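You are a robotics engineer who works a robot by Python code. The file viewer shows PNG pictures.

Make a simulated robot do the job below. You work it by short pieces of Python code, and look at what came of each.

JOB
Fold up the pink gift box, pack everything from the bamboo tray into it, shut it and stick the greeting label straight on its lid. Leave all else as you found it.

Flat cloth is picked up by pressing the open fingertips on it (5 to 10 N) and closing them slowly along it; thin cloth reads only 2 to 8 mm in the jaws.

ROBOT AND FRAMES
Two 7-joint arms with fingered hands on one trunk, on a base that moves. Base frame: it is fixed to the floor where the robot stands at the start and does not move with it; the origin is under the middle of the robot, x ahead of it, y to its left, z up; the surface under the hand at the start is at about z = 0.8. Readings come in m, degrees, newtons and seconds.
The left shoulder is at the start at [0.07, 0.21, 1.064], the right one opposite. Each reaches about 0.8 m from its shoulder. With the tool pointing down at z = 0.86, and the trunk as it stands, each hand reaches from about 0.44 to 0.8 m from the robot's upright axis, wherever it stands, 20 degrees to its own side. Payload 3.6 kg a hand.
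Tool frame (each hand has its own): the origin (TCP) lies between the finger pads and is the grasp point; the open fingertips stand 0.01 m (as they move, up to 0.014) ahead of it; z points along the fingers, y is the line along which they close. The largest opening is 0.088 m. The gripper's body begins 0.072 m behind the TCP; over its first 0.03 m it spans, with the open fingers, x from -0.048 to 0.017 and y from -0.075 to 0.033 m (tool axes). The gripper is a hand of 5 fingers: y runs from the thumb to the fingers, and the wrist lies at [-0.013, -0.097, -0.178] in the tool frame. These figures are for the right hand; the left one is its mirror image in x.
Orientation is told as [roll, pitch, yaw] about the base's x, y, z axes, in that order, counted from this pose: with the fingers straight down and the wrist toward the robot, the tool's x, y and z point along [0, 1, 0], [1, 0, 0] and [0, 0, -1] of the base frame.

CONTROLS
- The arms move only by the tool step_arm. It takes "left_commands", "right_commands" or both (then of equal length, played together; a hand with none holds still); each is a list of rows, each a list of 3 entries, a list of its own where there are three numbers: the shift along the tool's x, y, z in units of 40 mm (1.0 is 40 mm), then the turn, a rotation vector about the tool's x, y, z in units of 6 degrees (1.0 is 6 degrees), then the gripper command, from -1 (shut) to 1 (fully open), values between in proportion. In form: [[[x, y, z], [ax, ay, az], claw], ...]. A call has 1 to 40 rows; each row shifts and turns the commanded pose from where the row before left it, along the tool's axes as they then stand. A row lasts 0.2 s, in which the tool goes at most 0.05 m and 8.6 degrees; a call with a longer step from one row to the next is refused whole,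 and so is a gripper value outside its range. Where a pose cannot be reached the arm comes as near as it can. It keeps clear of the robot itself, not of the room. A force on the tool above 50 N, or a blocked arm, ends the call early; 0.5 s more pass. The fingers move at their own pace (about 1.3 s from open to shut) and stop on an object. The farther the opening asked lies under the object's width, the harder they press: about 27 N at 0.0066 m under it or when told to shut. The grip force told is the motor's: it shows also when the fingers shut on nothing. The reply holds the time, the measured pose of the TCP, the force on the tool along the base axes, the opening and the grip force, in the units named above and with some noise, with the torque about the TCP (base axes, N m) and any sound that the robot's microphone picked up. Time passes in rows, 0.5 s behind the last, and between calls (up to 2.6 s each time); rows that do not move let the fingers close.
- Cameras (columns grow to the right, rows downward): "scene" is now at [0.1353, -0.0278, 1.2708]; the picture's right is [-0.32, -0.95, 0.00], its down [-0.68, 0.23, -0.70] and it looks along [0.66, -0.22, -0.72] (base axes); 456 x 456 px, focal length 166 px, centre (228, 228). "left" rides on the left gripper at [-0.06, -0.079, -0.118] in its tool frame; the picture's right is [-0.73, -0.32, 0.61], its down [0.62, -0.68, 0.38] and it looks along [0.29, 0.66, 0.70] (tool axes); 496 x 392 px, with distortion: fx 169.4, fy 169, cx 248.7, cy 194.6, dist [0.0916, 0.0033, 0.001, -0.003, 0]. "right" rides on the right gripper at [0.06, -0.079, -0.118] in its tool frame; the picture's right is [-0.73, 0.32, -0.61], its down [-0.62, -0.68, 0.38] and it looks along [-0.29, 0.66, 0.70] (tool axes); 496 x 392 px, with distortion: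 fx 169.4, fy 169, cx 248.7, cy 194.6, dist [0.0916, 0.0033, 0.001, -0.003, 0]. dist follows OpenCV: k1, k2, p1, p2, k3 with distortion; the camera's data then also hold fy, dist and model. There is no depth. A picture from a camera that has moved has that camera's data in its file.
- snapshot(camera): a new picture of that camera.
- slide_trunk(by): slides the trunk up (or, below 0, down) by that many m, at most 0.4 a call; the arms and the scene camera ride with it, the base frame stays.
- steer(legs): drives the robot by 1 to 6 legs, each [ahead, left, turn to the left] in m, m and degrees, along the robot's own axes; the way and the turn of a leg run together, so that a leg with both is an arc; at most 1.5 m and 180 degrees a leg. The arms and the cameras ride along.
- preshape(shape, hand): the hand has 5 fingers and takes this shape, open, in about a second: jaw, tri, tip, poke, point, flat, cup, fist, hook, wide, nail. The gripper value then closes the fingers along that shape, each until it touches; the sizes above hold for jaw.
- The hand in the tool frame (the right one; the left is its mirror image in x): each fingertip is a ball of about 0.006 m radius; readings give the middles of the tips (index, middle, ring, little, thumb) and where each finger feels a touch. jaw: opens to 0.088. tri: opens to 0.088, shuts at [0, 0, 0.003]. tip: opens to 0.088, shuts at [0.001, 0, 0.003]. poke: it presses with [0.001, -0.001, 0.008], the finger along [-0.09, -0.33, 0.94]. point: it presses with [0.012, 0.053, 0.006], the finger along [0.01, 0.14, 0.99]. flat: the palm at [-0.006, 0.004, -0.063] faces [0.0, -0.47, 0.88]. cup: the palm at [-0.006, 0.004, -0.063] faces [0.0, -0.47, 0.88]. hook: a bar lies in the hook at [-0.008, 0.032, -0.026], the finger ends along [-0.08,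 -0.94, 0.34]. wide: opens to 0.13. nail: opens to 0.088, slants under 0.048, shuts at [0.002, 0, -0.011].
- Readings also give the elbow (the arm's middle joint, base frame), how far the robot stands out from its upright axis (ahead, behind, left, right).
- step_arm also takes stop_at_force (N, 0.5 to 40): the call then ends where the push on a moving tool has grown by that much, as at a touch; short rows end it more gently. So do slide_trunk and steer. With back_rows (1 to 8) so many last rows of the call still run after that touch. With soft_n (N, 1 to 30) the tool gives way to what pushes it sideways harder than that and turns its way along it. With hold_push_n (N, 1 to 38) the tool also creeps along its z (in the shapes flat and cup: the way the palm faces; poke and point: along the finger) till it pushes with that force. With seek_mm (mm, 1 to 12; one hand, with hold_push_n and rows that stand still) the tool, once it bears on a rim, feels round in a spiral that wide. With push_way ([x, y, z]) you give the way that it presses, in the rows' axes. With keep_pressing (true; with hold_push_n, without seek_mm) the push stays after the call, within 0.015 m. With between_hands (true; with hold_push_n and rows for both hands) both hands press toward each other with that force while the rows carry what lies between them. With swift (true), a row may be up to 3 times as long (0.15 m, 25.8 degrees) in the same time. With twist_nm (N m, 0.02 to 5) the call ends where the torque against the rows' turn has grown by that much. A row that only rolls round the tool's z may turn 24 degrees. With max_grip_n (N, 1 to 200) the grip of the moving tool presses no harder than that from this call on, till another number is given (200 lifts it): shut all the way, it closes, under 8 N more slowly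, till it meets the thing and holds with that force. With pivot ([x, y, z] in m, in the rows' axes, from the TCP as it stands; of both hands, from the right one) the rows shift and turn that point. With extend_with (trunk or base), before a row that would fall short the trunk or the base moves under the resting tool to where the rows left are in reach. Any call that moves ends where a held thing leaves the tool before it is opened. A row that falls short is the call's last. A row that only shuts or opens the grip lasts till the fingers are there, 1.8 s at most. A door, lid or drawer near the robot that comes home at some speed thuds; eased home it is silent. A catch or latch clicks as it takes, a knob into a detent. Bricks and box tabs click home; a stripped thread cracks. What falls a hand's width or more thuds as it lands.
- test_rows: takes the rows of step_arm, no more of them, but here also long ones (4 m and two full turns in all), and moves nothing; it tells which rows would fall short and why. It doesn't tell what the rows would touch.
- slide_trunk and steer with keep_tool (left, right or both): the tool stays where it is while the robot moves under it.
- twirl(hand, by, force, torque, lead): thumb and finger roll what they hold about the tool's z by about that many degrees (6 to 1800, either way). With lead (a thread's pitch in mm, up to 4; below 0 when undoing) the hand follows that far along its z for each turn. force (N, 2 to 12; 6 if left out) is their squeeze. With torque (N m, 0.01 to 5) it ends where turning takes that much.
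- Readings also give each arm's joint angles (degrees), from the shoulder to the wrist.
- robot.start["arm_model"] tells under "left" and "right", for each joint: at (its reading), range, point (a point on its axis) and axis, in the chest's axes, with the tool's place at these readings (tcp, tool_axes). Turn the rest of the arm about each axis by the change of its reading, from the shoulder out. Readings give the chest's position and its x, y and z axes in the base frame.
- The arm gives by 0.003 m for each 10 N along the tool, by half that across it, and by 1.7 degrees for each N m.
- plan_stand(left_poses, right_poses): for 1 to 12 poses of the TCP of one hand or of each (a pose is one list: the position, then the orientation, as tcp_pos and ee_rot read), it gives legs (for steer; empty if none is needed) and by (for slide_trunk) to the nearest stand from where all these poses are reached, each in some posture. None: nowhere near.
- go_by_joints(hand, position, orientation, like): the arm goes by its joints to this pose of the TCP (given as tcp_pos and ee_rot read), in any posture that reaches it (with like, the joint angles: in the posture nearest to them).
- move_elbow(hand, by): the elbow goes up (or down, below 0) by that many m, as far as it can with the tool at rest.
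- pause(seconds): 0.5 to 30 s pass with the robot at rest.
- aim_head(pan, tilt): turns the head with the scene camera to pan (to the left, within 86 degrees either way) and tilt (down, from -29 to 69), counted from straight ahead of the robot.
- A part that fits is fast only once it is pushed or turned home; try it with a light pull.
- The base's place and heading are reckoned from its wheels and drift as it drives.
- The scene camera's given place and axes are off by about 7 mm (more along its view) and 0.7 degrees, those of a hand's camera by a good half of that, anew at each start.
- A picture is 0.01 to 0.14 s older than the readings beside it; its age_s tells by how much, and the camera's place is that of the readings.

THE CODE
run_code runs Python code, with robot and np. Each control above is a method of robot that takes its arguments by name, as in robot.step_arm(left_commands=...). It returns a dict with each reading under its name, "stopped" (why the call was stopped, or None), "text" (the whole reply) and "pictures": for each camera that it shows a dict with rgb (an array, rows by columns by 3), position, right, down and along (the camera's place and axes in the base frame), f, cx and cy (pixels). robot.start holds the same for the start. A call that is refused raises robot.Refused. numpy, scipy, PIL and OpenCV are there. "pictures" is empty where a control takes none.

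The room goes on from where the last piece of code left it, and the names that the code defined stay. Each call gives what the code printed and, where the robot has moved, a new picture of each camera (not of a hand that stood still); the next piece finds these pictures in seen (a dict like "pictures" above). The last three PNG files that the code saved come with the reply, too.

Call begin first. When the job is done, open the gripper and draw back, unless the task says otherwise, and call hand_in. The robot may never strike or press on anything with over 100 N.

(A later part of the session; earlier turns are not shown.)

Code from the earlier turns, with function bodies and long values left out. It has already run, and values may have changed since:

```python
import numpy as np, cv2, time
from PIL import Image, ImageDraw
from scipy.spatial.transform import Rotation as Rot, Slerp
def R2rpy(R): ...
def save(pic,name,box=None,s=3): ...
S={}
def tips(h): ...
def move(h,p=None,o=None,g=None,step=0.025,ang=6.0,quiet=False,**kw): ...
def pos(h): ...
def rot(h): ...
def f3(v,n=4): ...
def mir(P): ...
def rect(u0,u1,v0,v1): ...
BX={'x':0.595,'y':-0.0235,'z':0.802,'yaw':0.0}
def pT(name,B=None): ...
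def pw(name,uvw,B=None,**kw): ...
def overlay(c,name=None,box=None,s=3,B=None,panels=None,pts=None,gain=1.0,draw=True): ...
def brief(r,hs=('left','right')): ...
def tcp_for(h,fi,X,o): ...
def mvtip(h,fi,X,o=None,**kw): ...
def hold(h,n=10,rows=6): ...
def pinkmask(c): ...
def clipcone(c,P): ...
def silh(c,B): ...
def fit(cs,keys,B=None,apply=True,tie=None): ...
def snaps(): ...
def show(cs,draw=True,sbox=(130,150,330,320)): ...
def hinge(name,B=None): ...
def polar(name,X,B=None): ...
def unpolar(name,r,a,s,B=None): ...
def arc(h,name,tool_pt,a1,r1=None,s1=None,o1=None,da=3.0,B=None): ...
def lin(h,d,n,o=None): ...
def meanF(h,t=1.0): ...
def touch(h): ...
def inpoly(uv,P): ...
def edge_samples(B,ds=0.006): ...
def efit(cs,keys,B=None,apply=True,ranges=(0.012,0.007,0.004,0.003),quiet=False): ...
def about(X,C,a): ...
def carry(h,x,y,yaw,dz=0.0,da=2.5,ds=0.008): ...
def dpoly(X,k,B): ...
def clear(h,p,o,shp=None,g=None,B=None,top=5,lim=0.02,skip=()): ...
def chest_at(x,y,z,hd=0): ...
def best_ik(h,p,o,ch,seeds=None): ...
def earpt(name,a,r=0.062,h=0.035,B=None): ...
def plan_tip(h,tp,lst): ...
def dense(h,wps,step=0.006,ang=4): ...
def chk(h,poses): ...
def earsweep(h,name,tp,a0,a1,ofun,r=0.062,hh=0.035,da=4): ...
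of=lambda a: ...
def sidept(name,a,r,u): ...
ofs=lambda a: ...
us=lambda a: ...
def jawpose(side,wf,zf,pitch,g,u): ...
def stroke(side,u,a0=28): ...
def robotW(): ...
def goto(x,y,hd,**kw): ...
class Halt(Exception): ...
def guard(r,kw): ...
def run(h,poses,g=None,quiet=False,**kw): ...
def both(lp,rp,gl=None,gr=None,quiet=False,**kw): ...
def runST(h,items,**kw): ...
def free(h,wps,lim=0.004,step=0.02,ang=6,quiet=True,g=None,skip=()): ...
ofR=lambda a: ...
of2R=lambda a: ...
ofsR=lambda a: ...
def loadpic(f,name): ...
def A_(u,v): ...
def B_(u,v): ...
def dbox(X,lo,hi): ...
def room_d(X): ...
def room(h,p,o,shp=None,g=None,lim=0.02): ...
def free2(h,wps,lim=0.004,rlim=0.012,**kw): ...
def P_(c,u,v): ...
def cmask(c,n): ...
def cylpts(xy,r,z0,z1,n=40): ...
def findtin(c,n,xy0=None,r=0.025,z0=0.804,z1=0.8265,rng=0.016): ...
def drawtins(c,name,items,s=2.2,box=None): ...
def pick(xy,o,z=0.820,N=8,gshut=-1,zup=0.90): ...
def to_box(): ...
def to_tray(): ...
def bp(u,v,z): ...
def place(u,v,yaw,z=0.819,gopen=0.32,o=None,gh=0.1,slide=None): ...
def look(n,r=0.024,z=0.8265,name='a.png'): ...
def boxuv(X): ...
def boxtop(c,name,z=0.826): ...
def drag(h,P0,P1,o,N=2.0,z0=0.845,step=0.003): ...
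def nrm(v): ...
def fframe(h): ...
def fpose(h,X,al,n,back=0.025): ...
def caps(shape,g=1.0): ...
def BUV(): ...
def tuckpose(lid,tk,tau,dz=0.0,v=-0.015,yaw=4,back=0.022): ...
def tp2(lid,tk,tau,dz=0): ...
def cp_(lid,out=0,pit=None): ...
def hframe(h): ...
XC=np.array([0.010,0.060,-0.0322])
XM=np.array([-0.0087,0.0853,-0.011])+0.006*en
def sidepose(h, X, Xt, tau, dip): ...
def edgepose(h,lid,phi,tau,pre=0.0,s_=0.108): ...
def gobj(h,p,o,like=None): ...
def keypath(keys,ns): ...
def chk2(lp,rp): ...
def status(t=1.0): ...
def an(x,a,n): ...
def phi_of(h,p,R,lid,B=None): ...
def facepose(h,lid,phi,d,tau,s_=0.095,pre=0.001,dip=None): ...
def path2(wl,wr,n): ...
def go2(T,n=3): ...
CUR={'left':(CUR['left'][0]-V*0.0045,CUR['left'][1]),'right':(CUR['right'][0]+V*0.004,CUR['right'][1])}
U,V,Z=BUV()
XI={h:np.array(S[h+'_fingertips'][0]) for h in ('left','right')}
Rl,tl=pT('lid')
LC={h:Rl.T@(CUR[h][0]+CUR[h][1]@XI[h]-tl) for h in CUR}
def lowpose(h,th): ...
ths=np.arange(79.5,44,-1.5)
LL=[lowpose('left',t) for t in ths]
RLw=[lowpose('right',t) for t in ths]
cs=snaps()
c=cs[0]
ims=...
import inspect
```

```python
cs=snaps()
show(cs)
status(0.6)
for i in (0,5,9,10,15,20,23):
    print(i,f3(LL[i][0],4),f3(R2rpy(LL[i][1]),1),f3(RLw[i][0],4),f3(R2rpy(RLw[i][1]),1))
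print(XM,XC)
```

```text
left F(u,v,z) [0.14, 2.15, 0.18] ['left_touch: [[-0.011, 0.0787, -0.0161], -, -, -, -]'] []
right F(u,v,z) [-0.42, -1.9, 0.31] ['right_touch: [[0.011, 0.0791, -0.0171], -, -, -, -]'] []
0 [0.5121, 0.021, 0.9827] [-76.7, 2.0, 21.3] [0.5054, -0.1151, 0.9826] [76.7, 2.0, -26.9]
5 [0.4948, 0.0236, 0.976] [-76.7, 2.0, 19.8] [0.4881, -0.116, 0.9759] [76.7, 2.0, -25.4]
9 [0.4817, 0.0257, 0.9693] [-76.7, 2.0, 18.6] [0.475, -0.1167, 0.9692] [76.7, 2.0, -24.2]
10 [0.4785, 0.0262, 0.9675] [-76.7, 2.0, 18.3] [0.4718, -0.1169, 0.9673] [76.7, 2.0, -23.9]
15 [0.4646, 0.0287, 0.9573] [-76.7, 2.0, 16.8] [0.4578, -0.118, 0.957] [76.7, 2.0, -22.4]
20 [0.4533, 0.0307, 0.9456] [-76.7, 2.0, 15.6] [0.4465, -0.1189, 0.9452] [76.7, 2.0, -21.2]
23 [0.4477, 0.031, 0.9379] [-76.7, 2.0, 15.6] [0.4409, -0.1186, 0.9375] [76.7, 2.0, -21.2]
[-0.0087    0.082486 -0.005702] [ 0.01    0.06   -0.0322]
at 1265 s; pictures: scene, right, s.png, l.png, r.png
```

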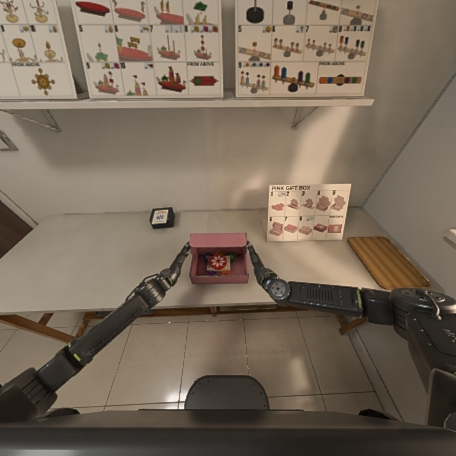

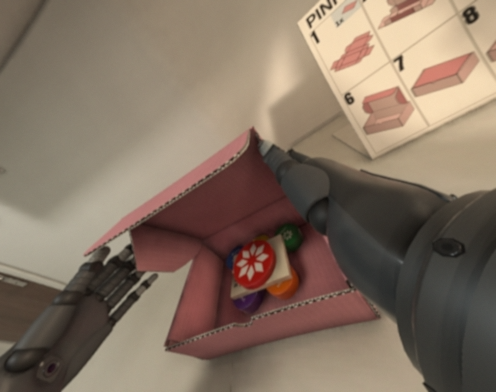

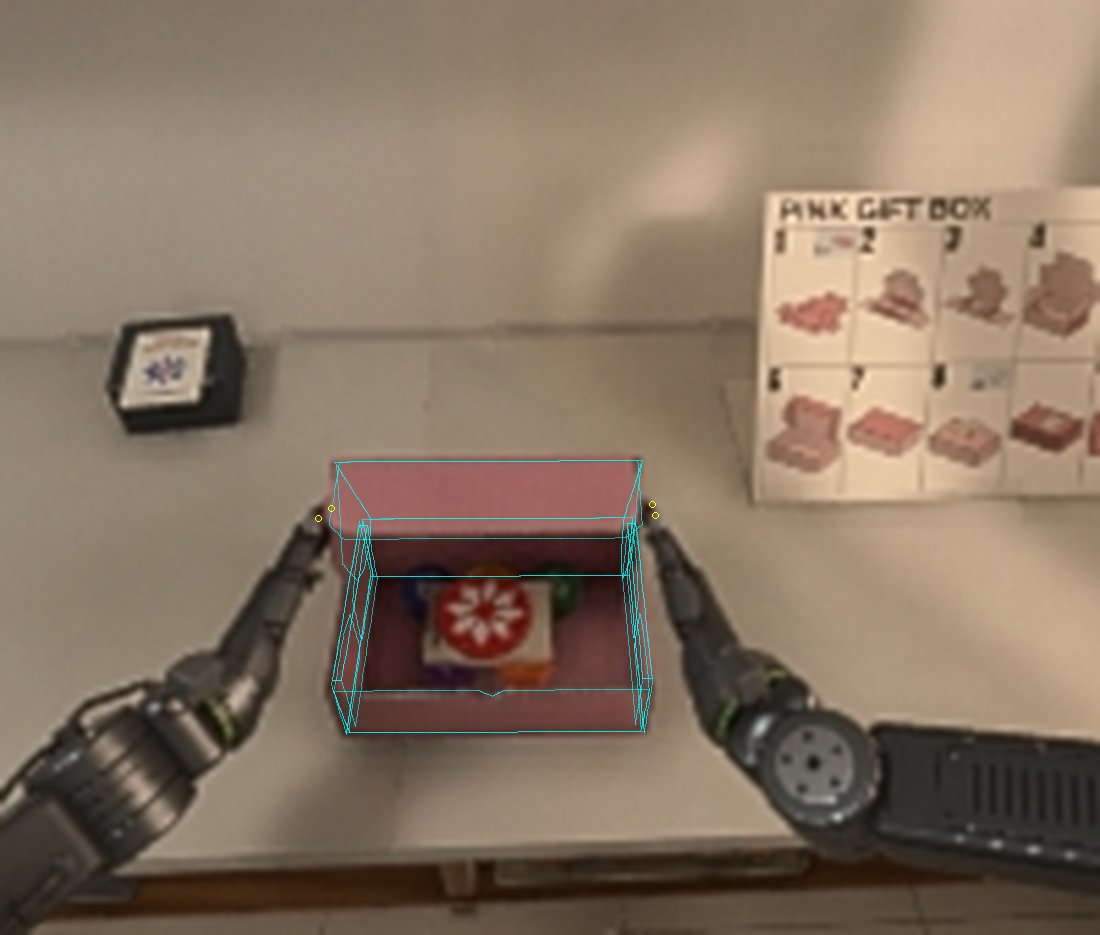

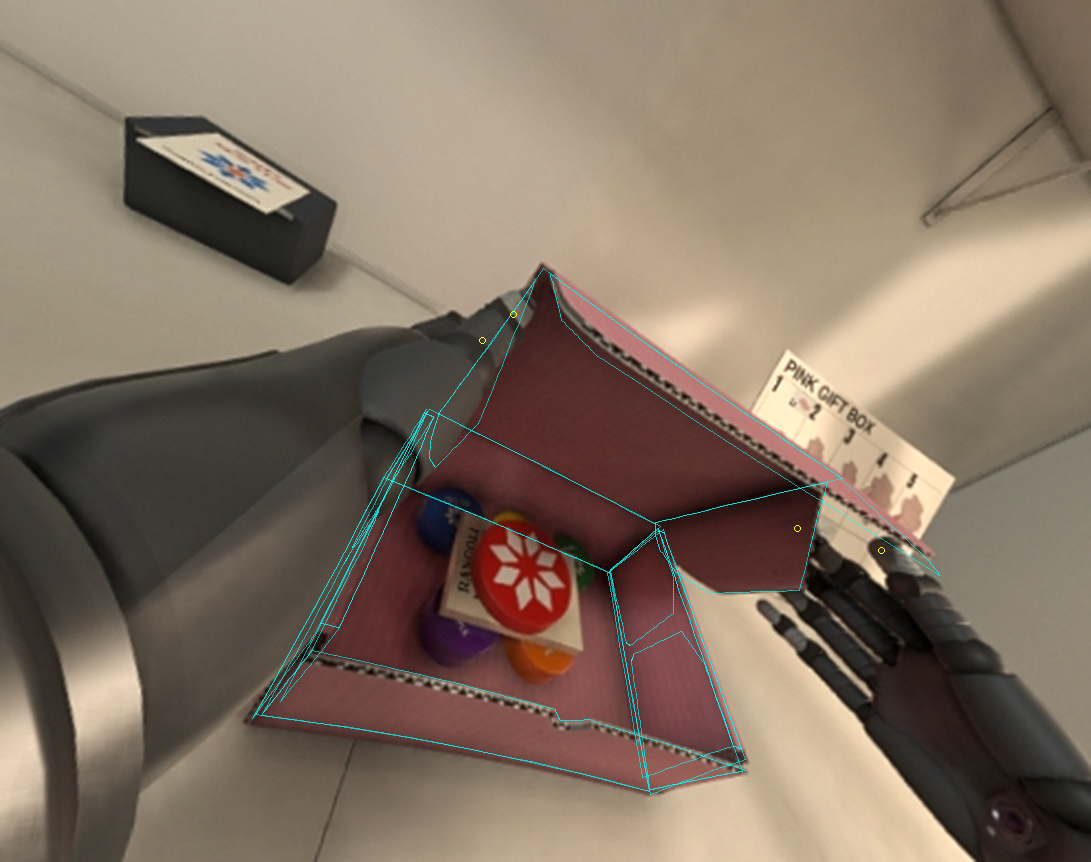

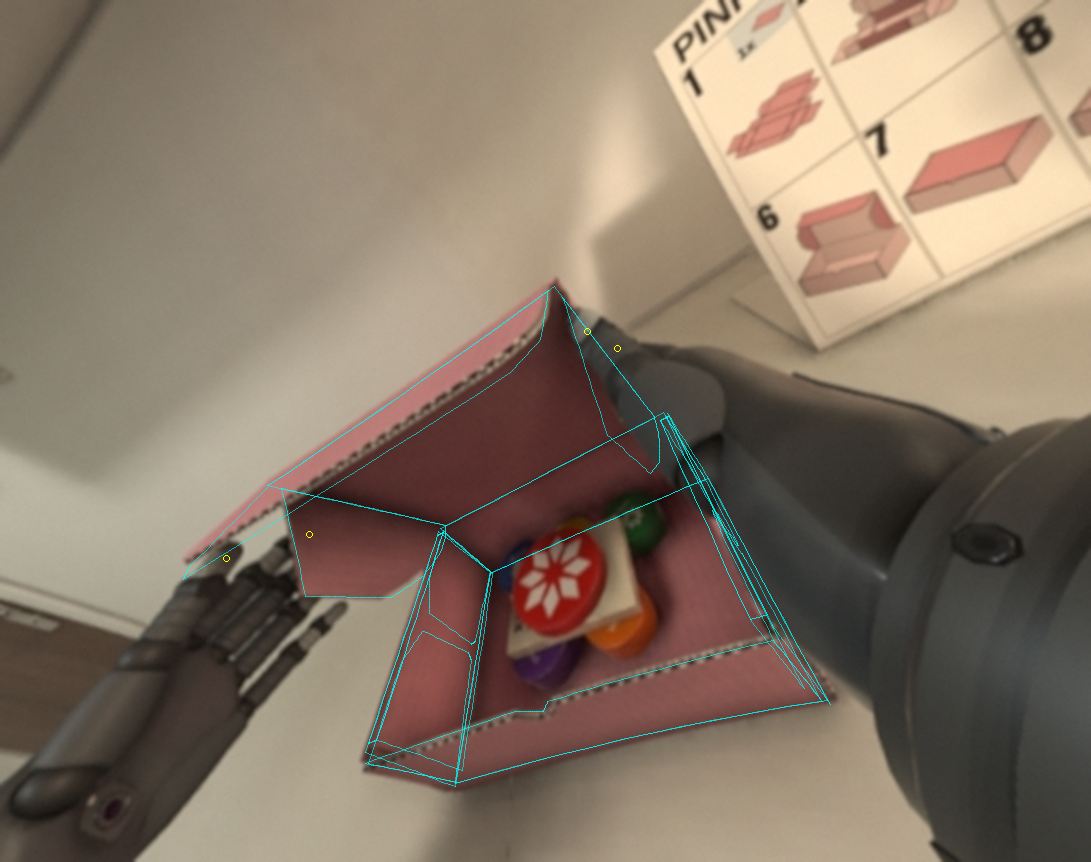

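```python
U,V,Z=BUV()
offL=-V*0.001; offR=V*0.003
both([(pos('left')+offL,rot('left'))]*2,[(pos('right')+offR*0.5,rot('right')),(pos('right')+offR,rot('right'))],quiet=True)
status(0.6)
for h in ('left','right'):
    print(h,[np.round(boxuv(t),4) for t in tips(h)][:2])
cs=snaps()
save(cs[1],'a.png',(270,210,390,330),7)
save(cs[2],'b.png',(110,210,230,330),7)
save(cs[0],'c.png',(175,220,265,295),10)
```

```text
left F(u,v,z) [0.32, 2.38, 0.48] ['left_touch: [[-0.0111, 0.0789, -0.0161], -, -, -, -]'] []
right F(u,v,z) [0.68, -2.35, 0.34] ['right_touch: [[0.0114, 0.0788, -0.0167], -, -, -, -]'] []
left [array([0.0116, 0.1164]), array([0.0181, 0.1188])]
right [array([ 0.0124, -0.1157]), array([ 0.0208, -0.1182])]
at 1269 s; pictures: scene, right, a.png, b.png, c.png
```

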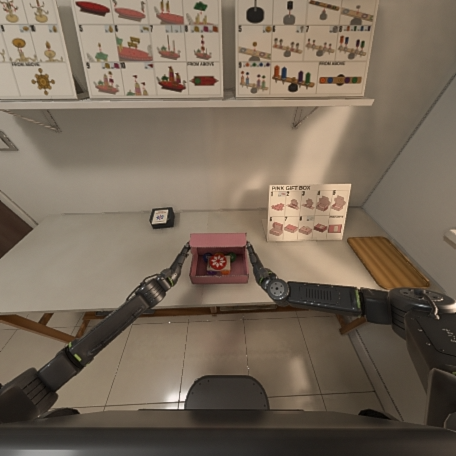

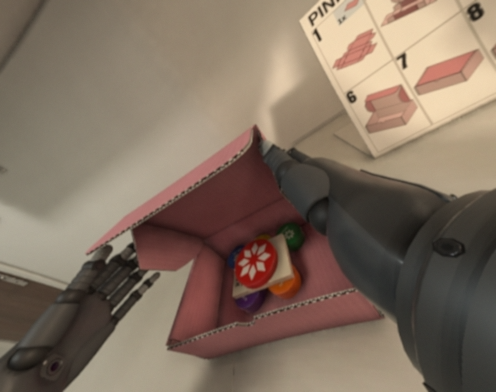

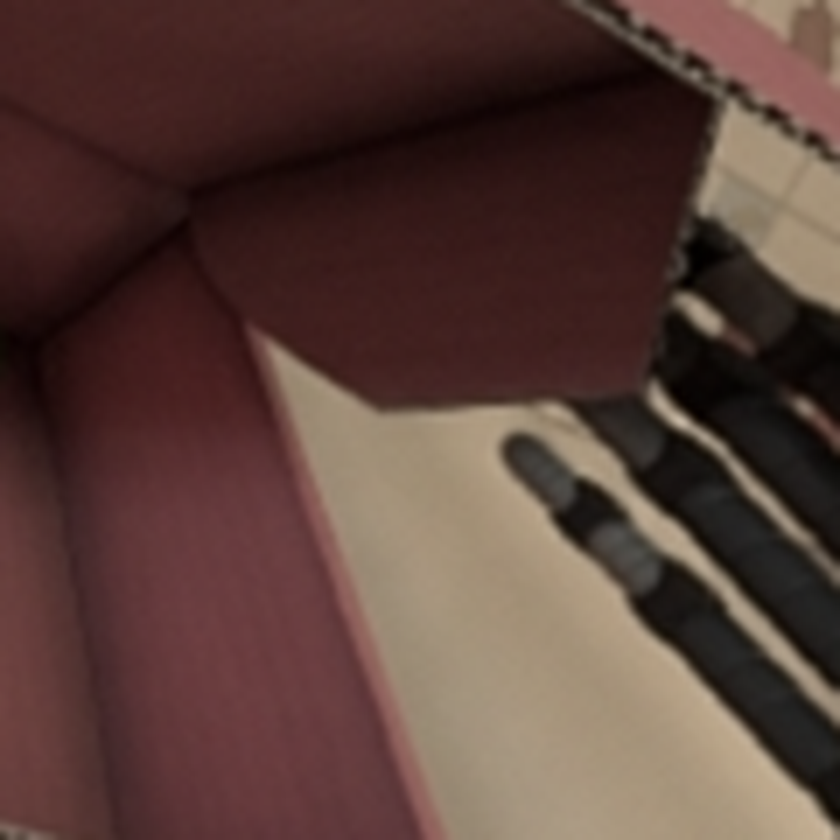

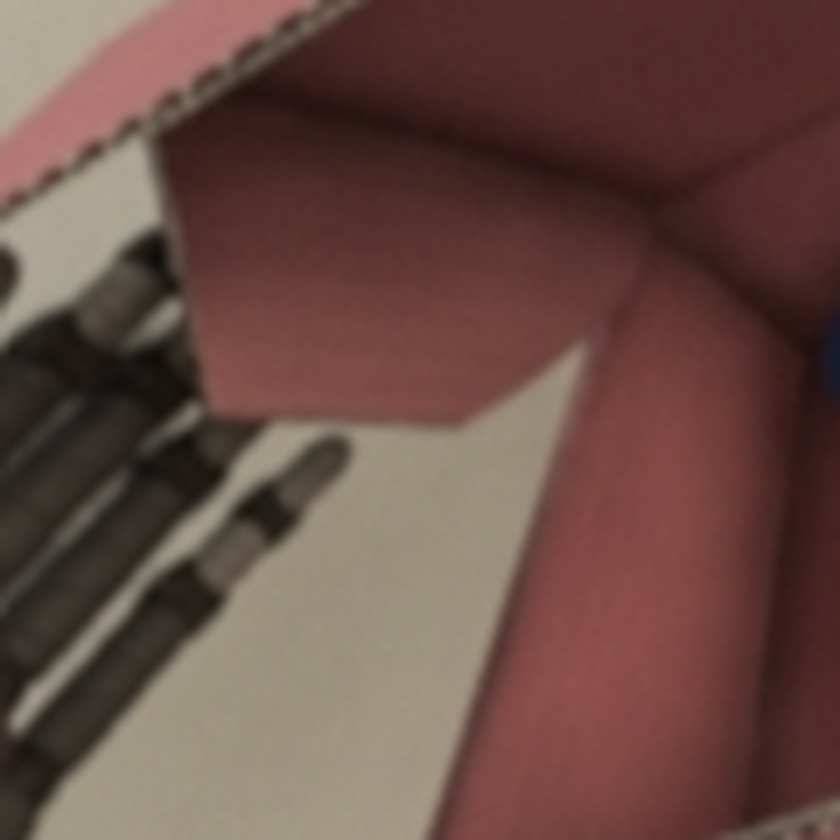

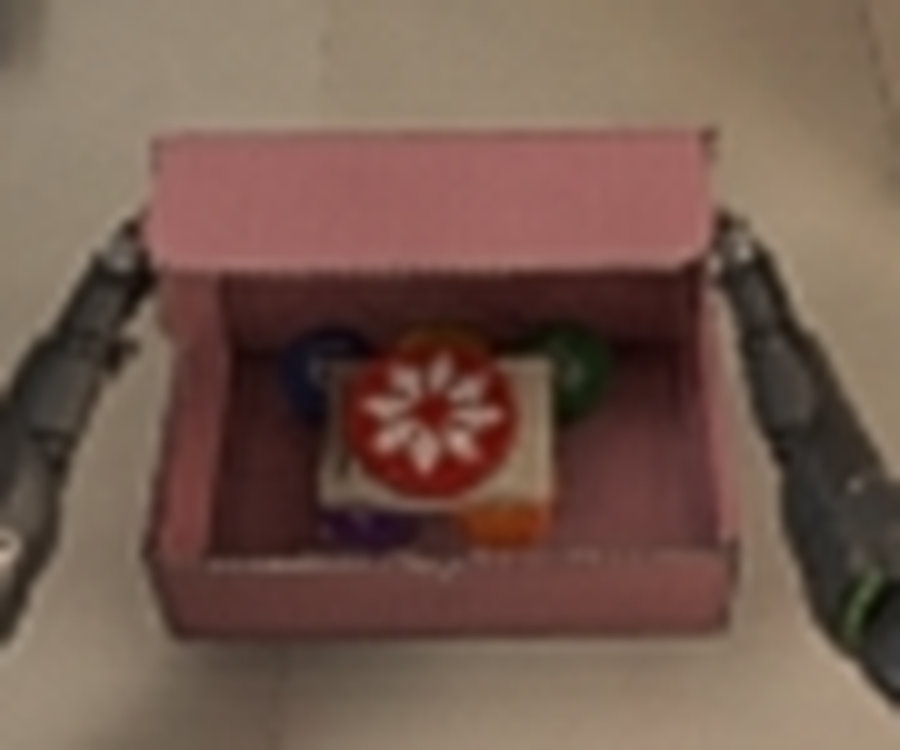

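```python
dl=pos('left')-LL[9][0]; dr=pos('right')-RLw[9][0]
print(f3([dl@U,dl@V,dl[2]],4),f3([dr@U,dr@V,dr[2]],4))
oL=V*(dl@V-0.0005); oR=V*(dr@V+0.001)
both([(p+oL,R) for p,R in LL[10:16]],[(p+oR,R) for p,R in RLw[10:16]],quiet=True,stop_at_force=5)
print(S.get('stopped'))
status(0.6)
for h in ('left','right'):
    print(h,[np.round(boxuv(t),4) for t in tips(h)][:2])
cs=snaps()
BX['lid']=36
efit(cs,['x','y','yaw','B','lid','dL','dR','tuck'])
save(cs[1],'a.png',(250,190,400,340),6)
save(cs[2],'b.png',(100,190,250,340),6)
save(cs[0],'c.png',(175,220,265,295),10)
```

```text
[-0.0001, -0.0019, -0.0] [0.0019, 0.0016, -0.0012]
None
left F(u,v,z) [-0.33, 1.72, 0.39] ['left_touch: [[-0.0112, 0.0798, -0.0173], -, -, -, -]'] []
right F(u,v,z) [0.54, -1.12, 0.44] ['right_touch: [[0.0116, 0.0796, -0.016], -, -, -, -]'] []
left [array([-0.0045,  0.1158]), array([0.0029, 0.1165])]
right [array([-0.006 , -0.1166]), array([ 0.0004, -0.1187])]
efit x=0.5363 y=-0.0493 yaw=-2.1(0.1) B=85.2(0.3) lid=35.7(0.4) dL=96.6(0.5) dR=98.7(0.8) tuck=62.8(0.3) n 945 med 0.6
at 1273 s; pictures: scene, right, left, a.png, b.png, c.png
```

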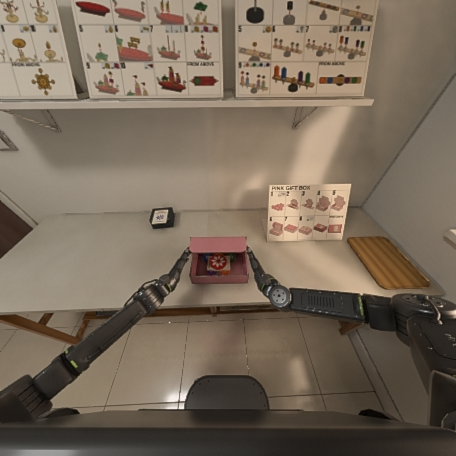

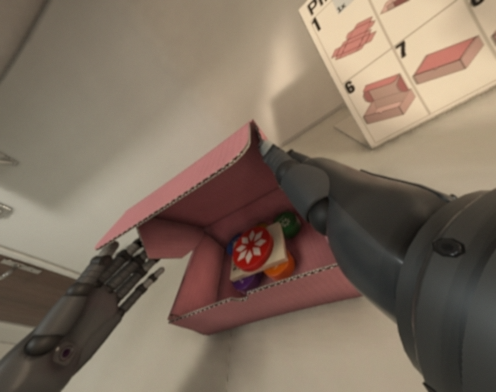

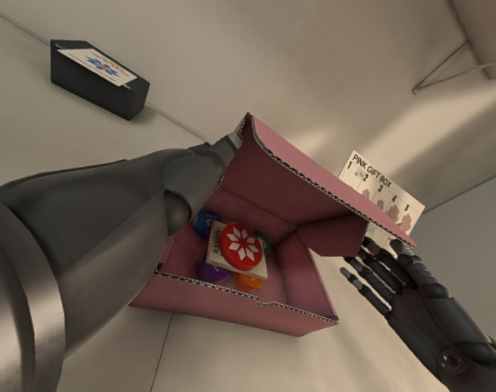

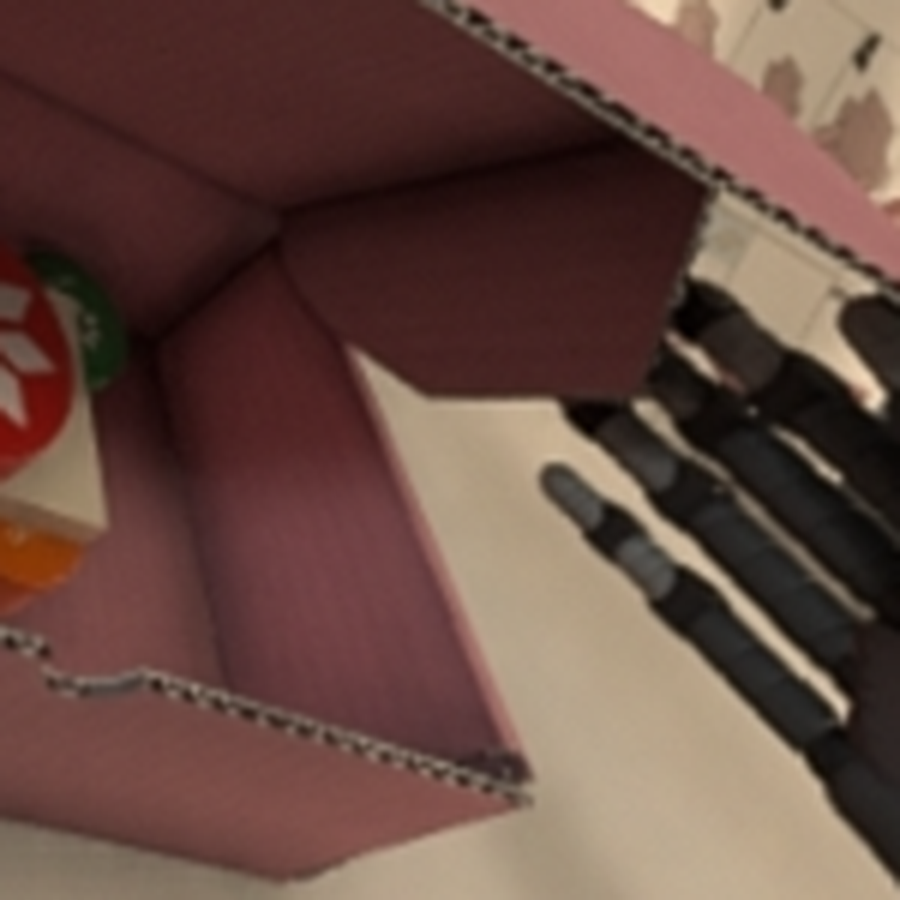

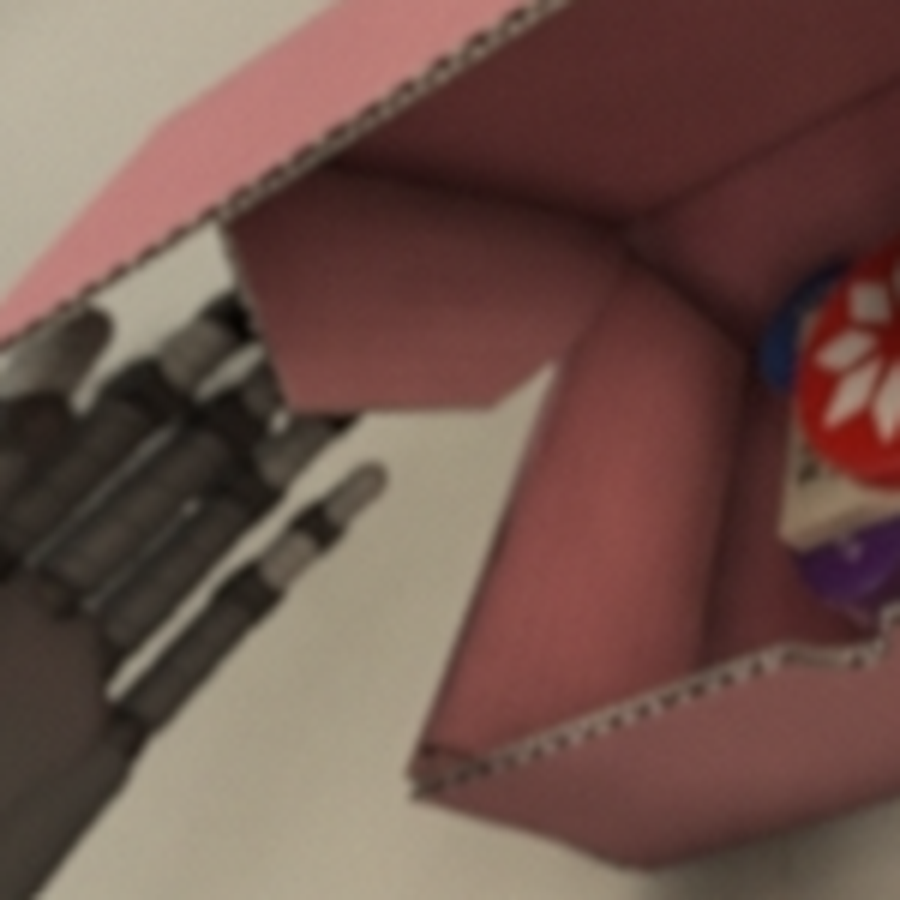

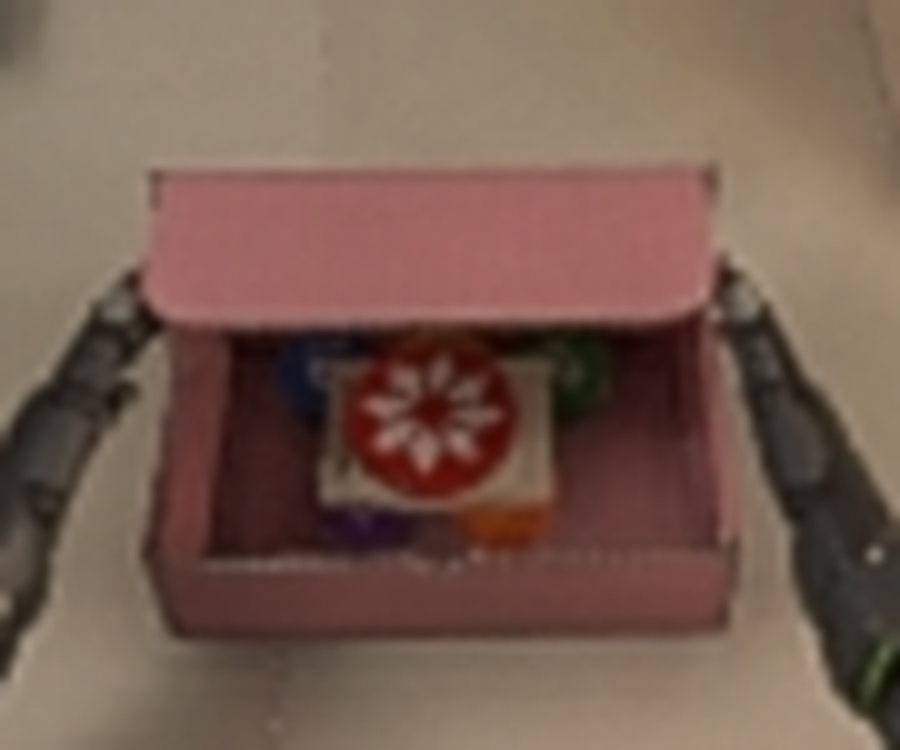

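```python
oL2=oL-V*0.0003; oR2=oR+V*0.0008
both([(p+oL2,R) for p,R in LL[16:]],[(p+oR2,R) for p,R in RLw[16:]],quiet=True,stop_at_force=5)
print(S.get('stopped'))
status(0.6)
for h in ('left','right'):
    print(h,[np.round(np.r_[boxuv(t),t[2]],4) for t in tips(h)])
cs=snaps()
BX['lid']=47
efit(cs,['x','y','yaw','B','lid','dL','dR','tuck'])
show(cs)
```

```text
None
left F(u,v,z) [0.33, 0.74, -0.16] ['left_touch: [[-0.0111, 0.0799, -0.0168], -, -, -, -]'] []
right F(u,v,z) [0.42, -0.92, 0.23] ['right_touch: [[0.0108, 0.0793, -0.0156], -, -, -, -]'] []
left [array([-0.0194,  0.1148,  0.9468]), array([-0.01  ,  0.1201,  0.9276]), array([-0.021 ,  0.1231,  0.9111]), array([-0.0444,  0.1316,  0.8961]), array([-0.0533,  0.1176,  0.9761])]
right [array([-0.0223, -0.1115,  0.949 ]), array([-0.0148, -0.1154,  0.9302]), array([-0.0245, -0.1187,  0.914 ]), array([-0.0462, -0.1283,  0.8987]), array([-0.0552, -0.1143,  0.9794])]
efit x=0.5363 y=-0.0471 yaw=-1.3(0.1) B=98.9(1.7) lid=30.1(2.5) dL=93.3(1.0) dR=100.5(1.5) tuck=66.5(1.8) n 601 med 0.66
at 1278 s; pictures: scene, right, left, s.png, l.png, r.png
```

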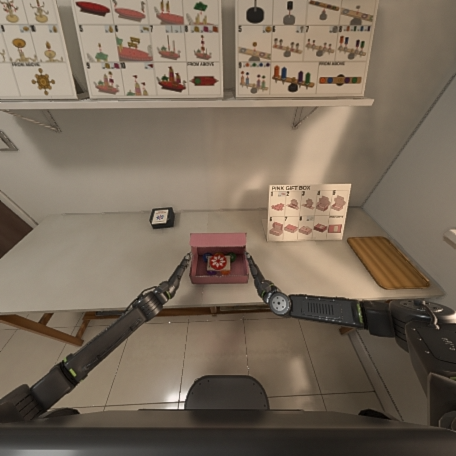

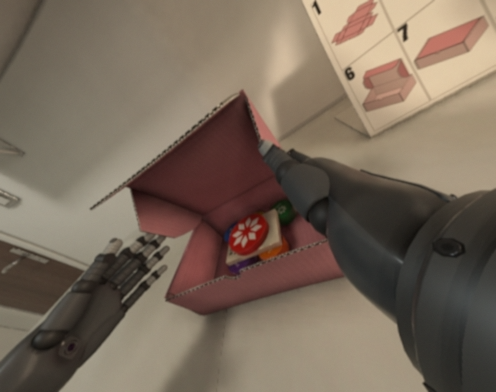

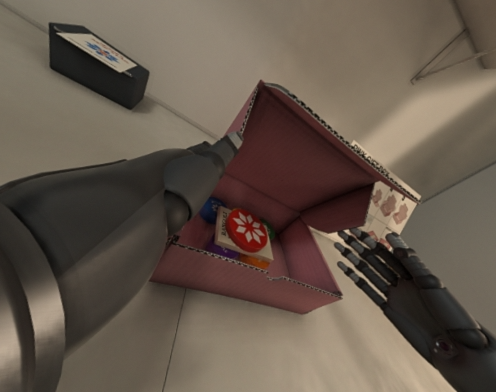

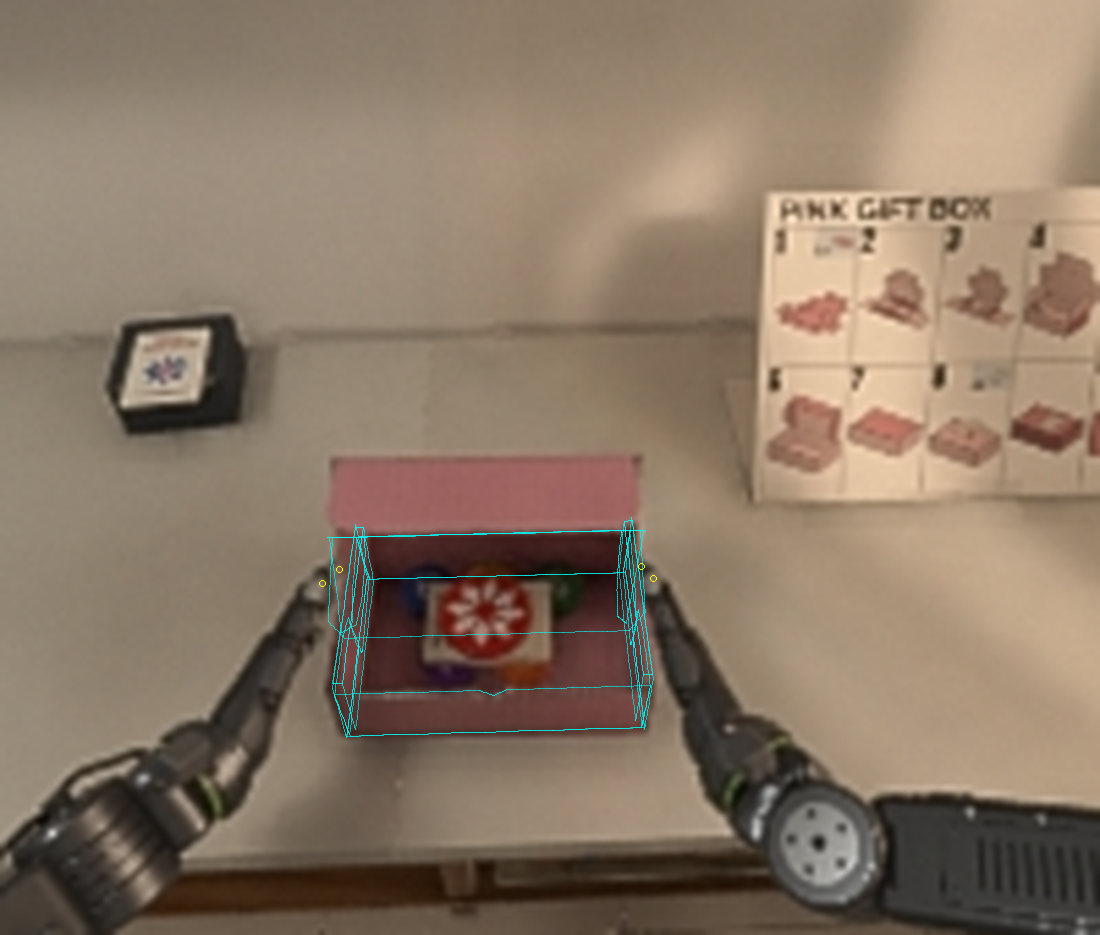

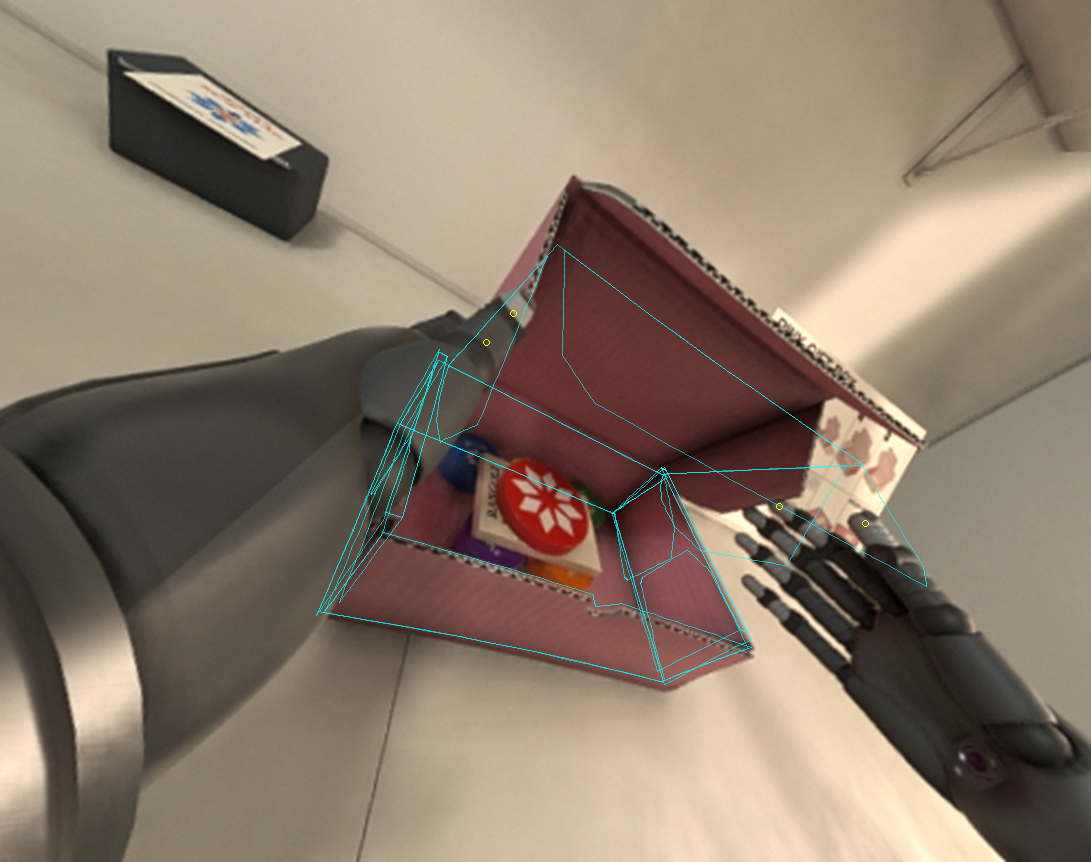

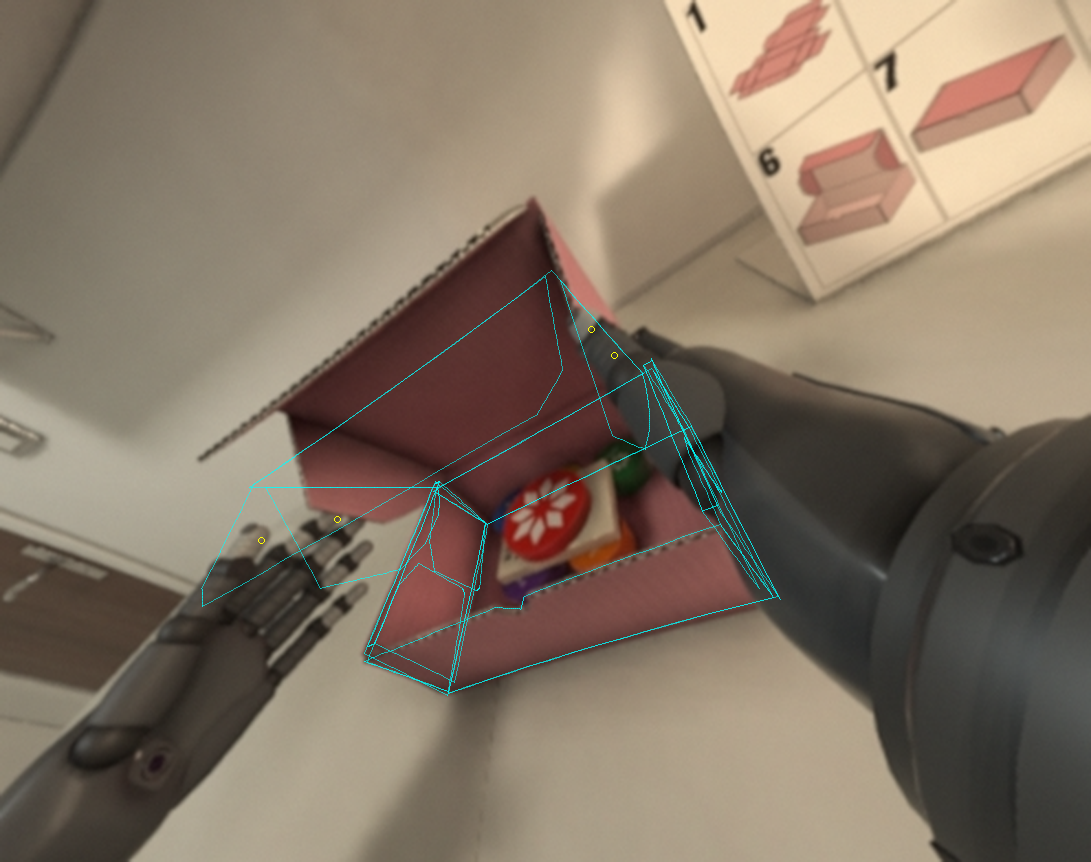

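```python
BX.update(x=0.5363,y=-0.049,yaw=-2.3,B=85.5,lid=27,tuck=63,dL=92,dR=94)
efit(cs,['x','y','yaw','B','lid','dL','dR','tuck'])
efit(cs,['x','y','yaw','B','lid','dL','dR','tuck'])
print('theta',180-BX['B']-BX['lid'])
def inpanel(name,X,**kw):
    R,t=pT(name,**kw) if kw else pT(name); return R.T@(np.asarray(X)-t)
for h,k in (('left','dL'),('right','dR')):
    print(h,[f3(inpanel(k,t),4) for t in tips(h)])
show(cs)
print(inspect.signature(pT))
print(robot.start.keys())
```

```text
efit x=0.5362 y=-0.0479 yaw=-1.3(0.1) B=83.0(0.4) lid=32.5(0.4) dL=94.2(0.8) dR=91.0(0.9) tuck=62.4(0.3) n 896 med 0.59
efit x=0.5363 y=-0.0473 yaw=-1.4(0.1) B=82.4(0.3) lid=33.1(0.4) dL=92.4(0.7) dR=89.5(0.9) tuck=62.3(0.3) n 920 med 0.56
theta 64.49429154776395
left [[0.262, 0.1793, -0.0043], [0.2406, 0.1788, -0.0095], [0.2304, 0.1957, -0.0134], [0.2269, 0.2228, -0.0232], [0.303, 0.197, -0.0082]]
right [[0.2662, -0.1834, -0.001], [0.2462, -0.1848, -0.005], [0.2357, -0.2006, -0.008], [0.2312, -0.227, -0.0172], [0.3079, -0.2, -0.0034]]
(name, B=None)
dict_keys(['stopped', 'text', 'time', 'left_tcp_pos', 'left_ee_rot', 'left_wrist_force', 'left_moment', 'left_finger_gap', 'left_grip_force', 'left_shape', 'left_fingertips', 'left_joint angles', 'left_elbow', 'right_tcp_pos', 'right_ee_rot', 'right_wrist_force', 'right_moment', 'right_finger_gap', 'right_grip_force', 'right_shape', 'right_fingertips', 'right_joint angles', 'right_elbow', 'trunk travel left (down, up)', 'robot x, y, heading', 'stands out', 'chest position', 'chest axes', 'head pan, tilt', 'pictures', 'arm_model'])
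at 1278 s; pictures: s.png, l.png, r.png
```

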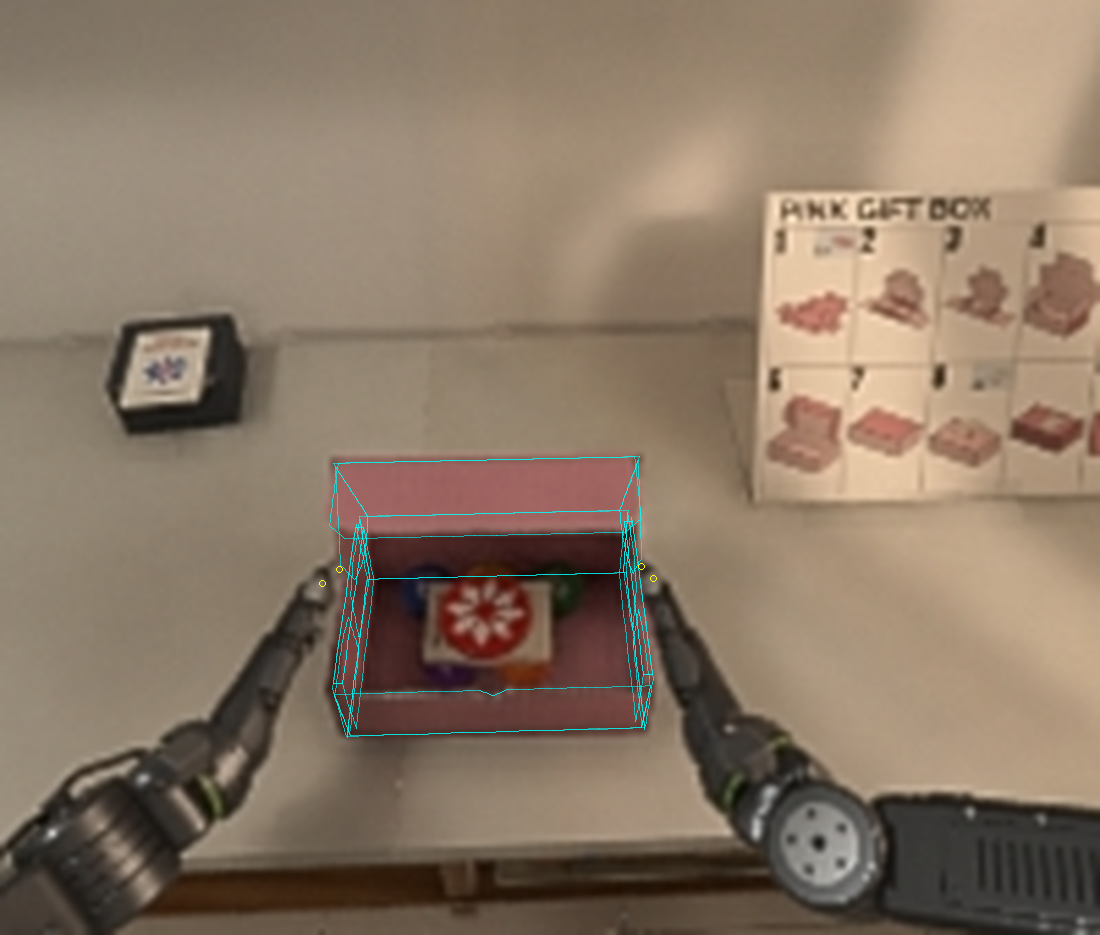

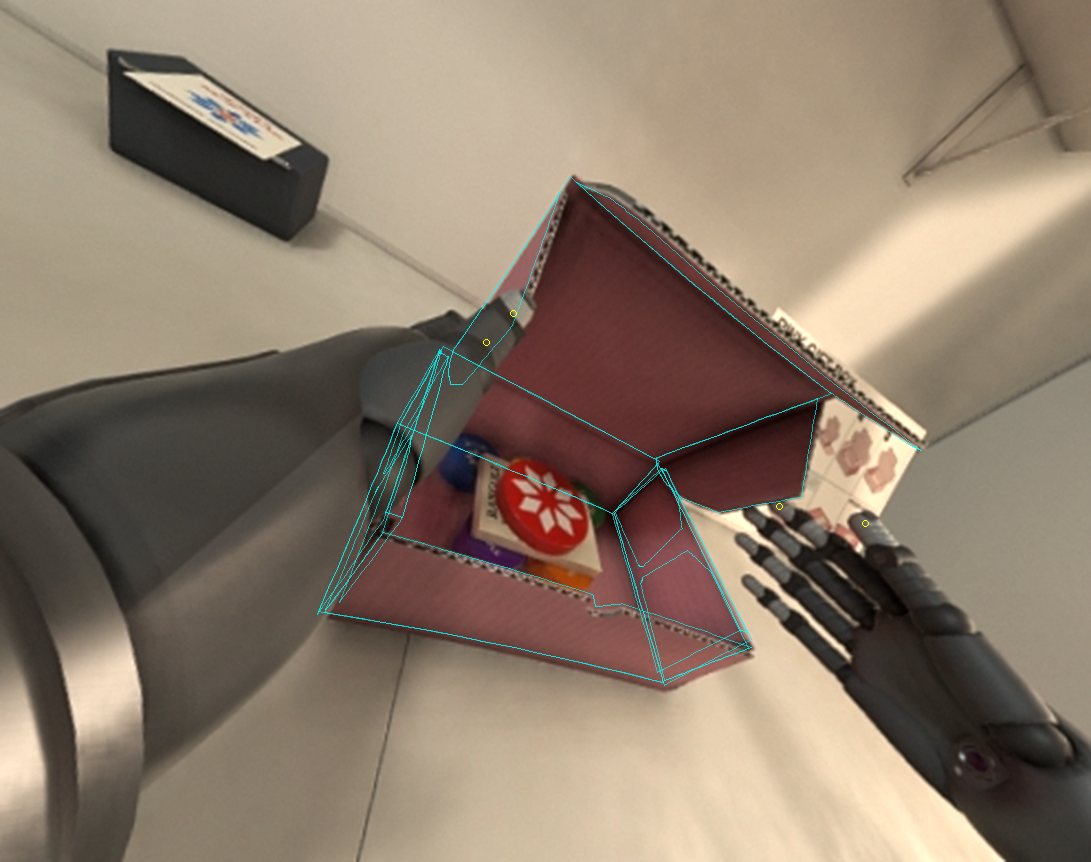

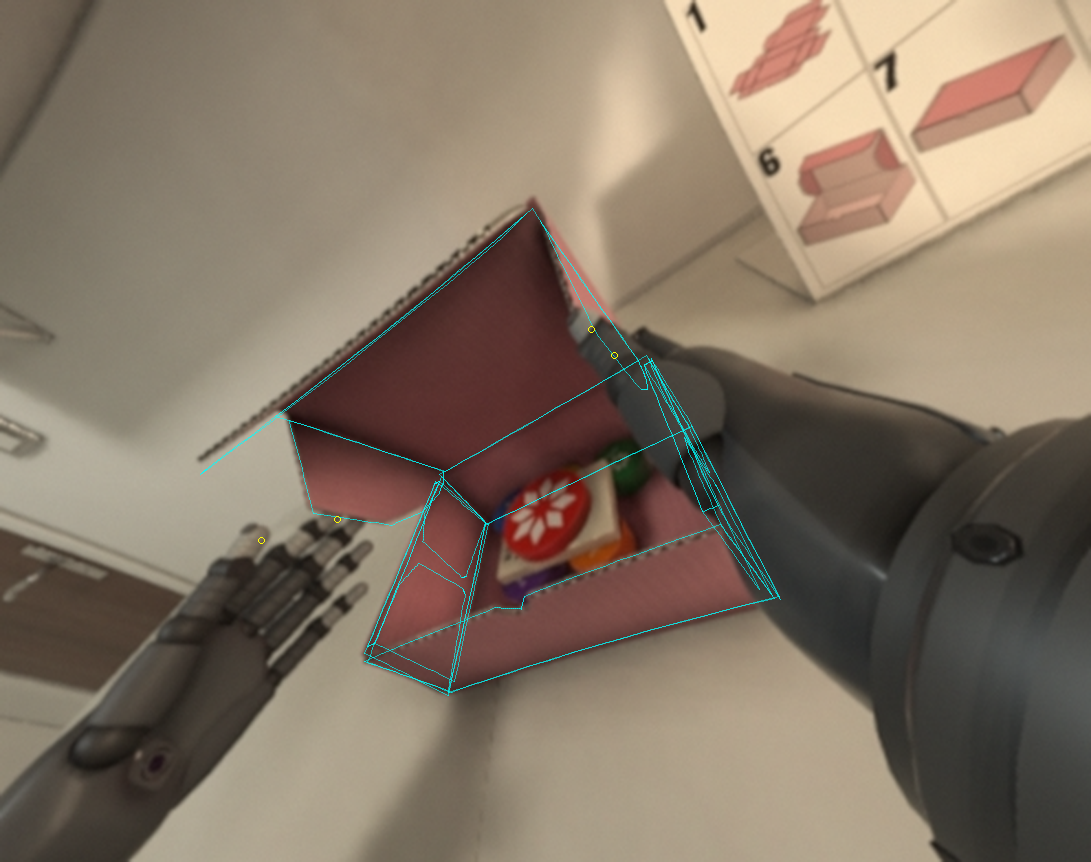

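```python
lp=[(p+oL+V*0.002,R) for p,R in LL[22:13:-1]]; rp=[(p+oR-V*0.003,R) for p,R in RLw[22:13:-1]]
both([(pos('left')+V*0.002,rot('left'))]+lp,[(pos('right')-V*0.004,rot('right'))]+rp,quiet=True,stop_at_force=4)
print(S.get('stopped'))
status(0.6)
cs=snaps()
BX.update(B=85,lid=23,dL=88,dR=88,yaw=-2.1)
efit(cs,['x','y','yaw','B','lid','dL','dR','tuck'])
efit(cs,['x','y','yaw','B','lid','dL','dR','tuck'])
print('theta',180-BX['B']-BX['lid'])
for h,k in (('left','dL'),('right','dR')):
    print(h,[f3(inpanel(k,t),4) for t in tips(h)])
show(cs)
```

```text
None
left F(u,v,z) [-0.0, 0.41, -0.06] ['left_touch: [[-0.0107, 0.0792, -0.0155], -, -, -, -]'] []
right F(u,v,z) [0.29, -0.49, 0.06] ['right_touch: [[0.011, 0.0782, -0.0164], -, -, -, -]'] []
efit x=0.5366 y=-0.0478 yaw=-1.7(0.1) B=84.2(0.5) lid=18.5(0.7) dL=91.0(0.7) dR=91.4(0.8) tuck=63.3(0.5) n 1073 med 0.65
efit x=0.5366 y=-0.0482 yaw=-1.7(0.1) B=85.1(0.5) lid=17.2(0.7) dL=92.0(0.7) dR=93.0(0.8) tuck=63.8(0.5) n 1071 med 0.63
theta 77.70678024408461
left [[0.2632, 0.1738, -0.0081], [0.2431, 0.1706, -0.0126], [0.2293, 0.1849, -0.0157], [0.2198, 0.2109, -0.0243], [0.2998, 0.2023, -0.0096]]
right [[0.2621, -0.1793, -0.0069], [0.2417, -0.1767, -0.0111], [0.2279, -0.1895, -0.0147], [0.2176, -0.2138, -0.025], [0.2983, -0.2057, -0.0104]]
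at 1284 s; pictures: scene, right, left, s.png, l.png, r.png
```

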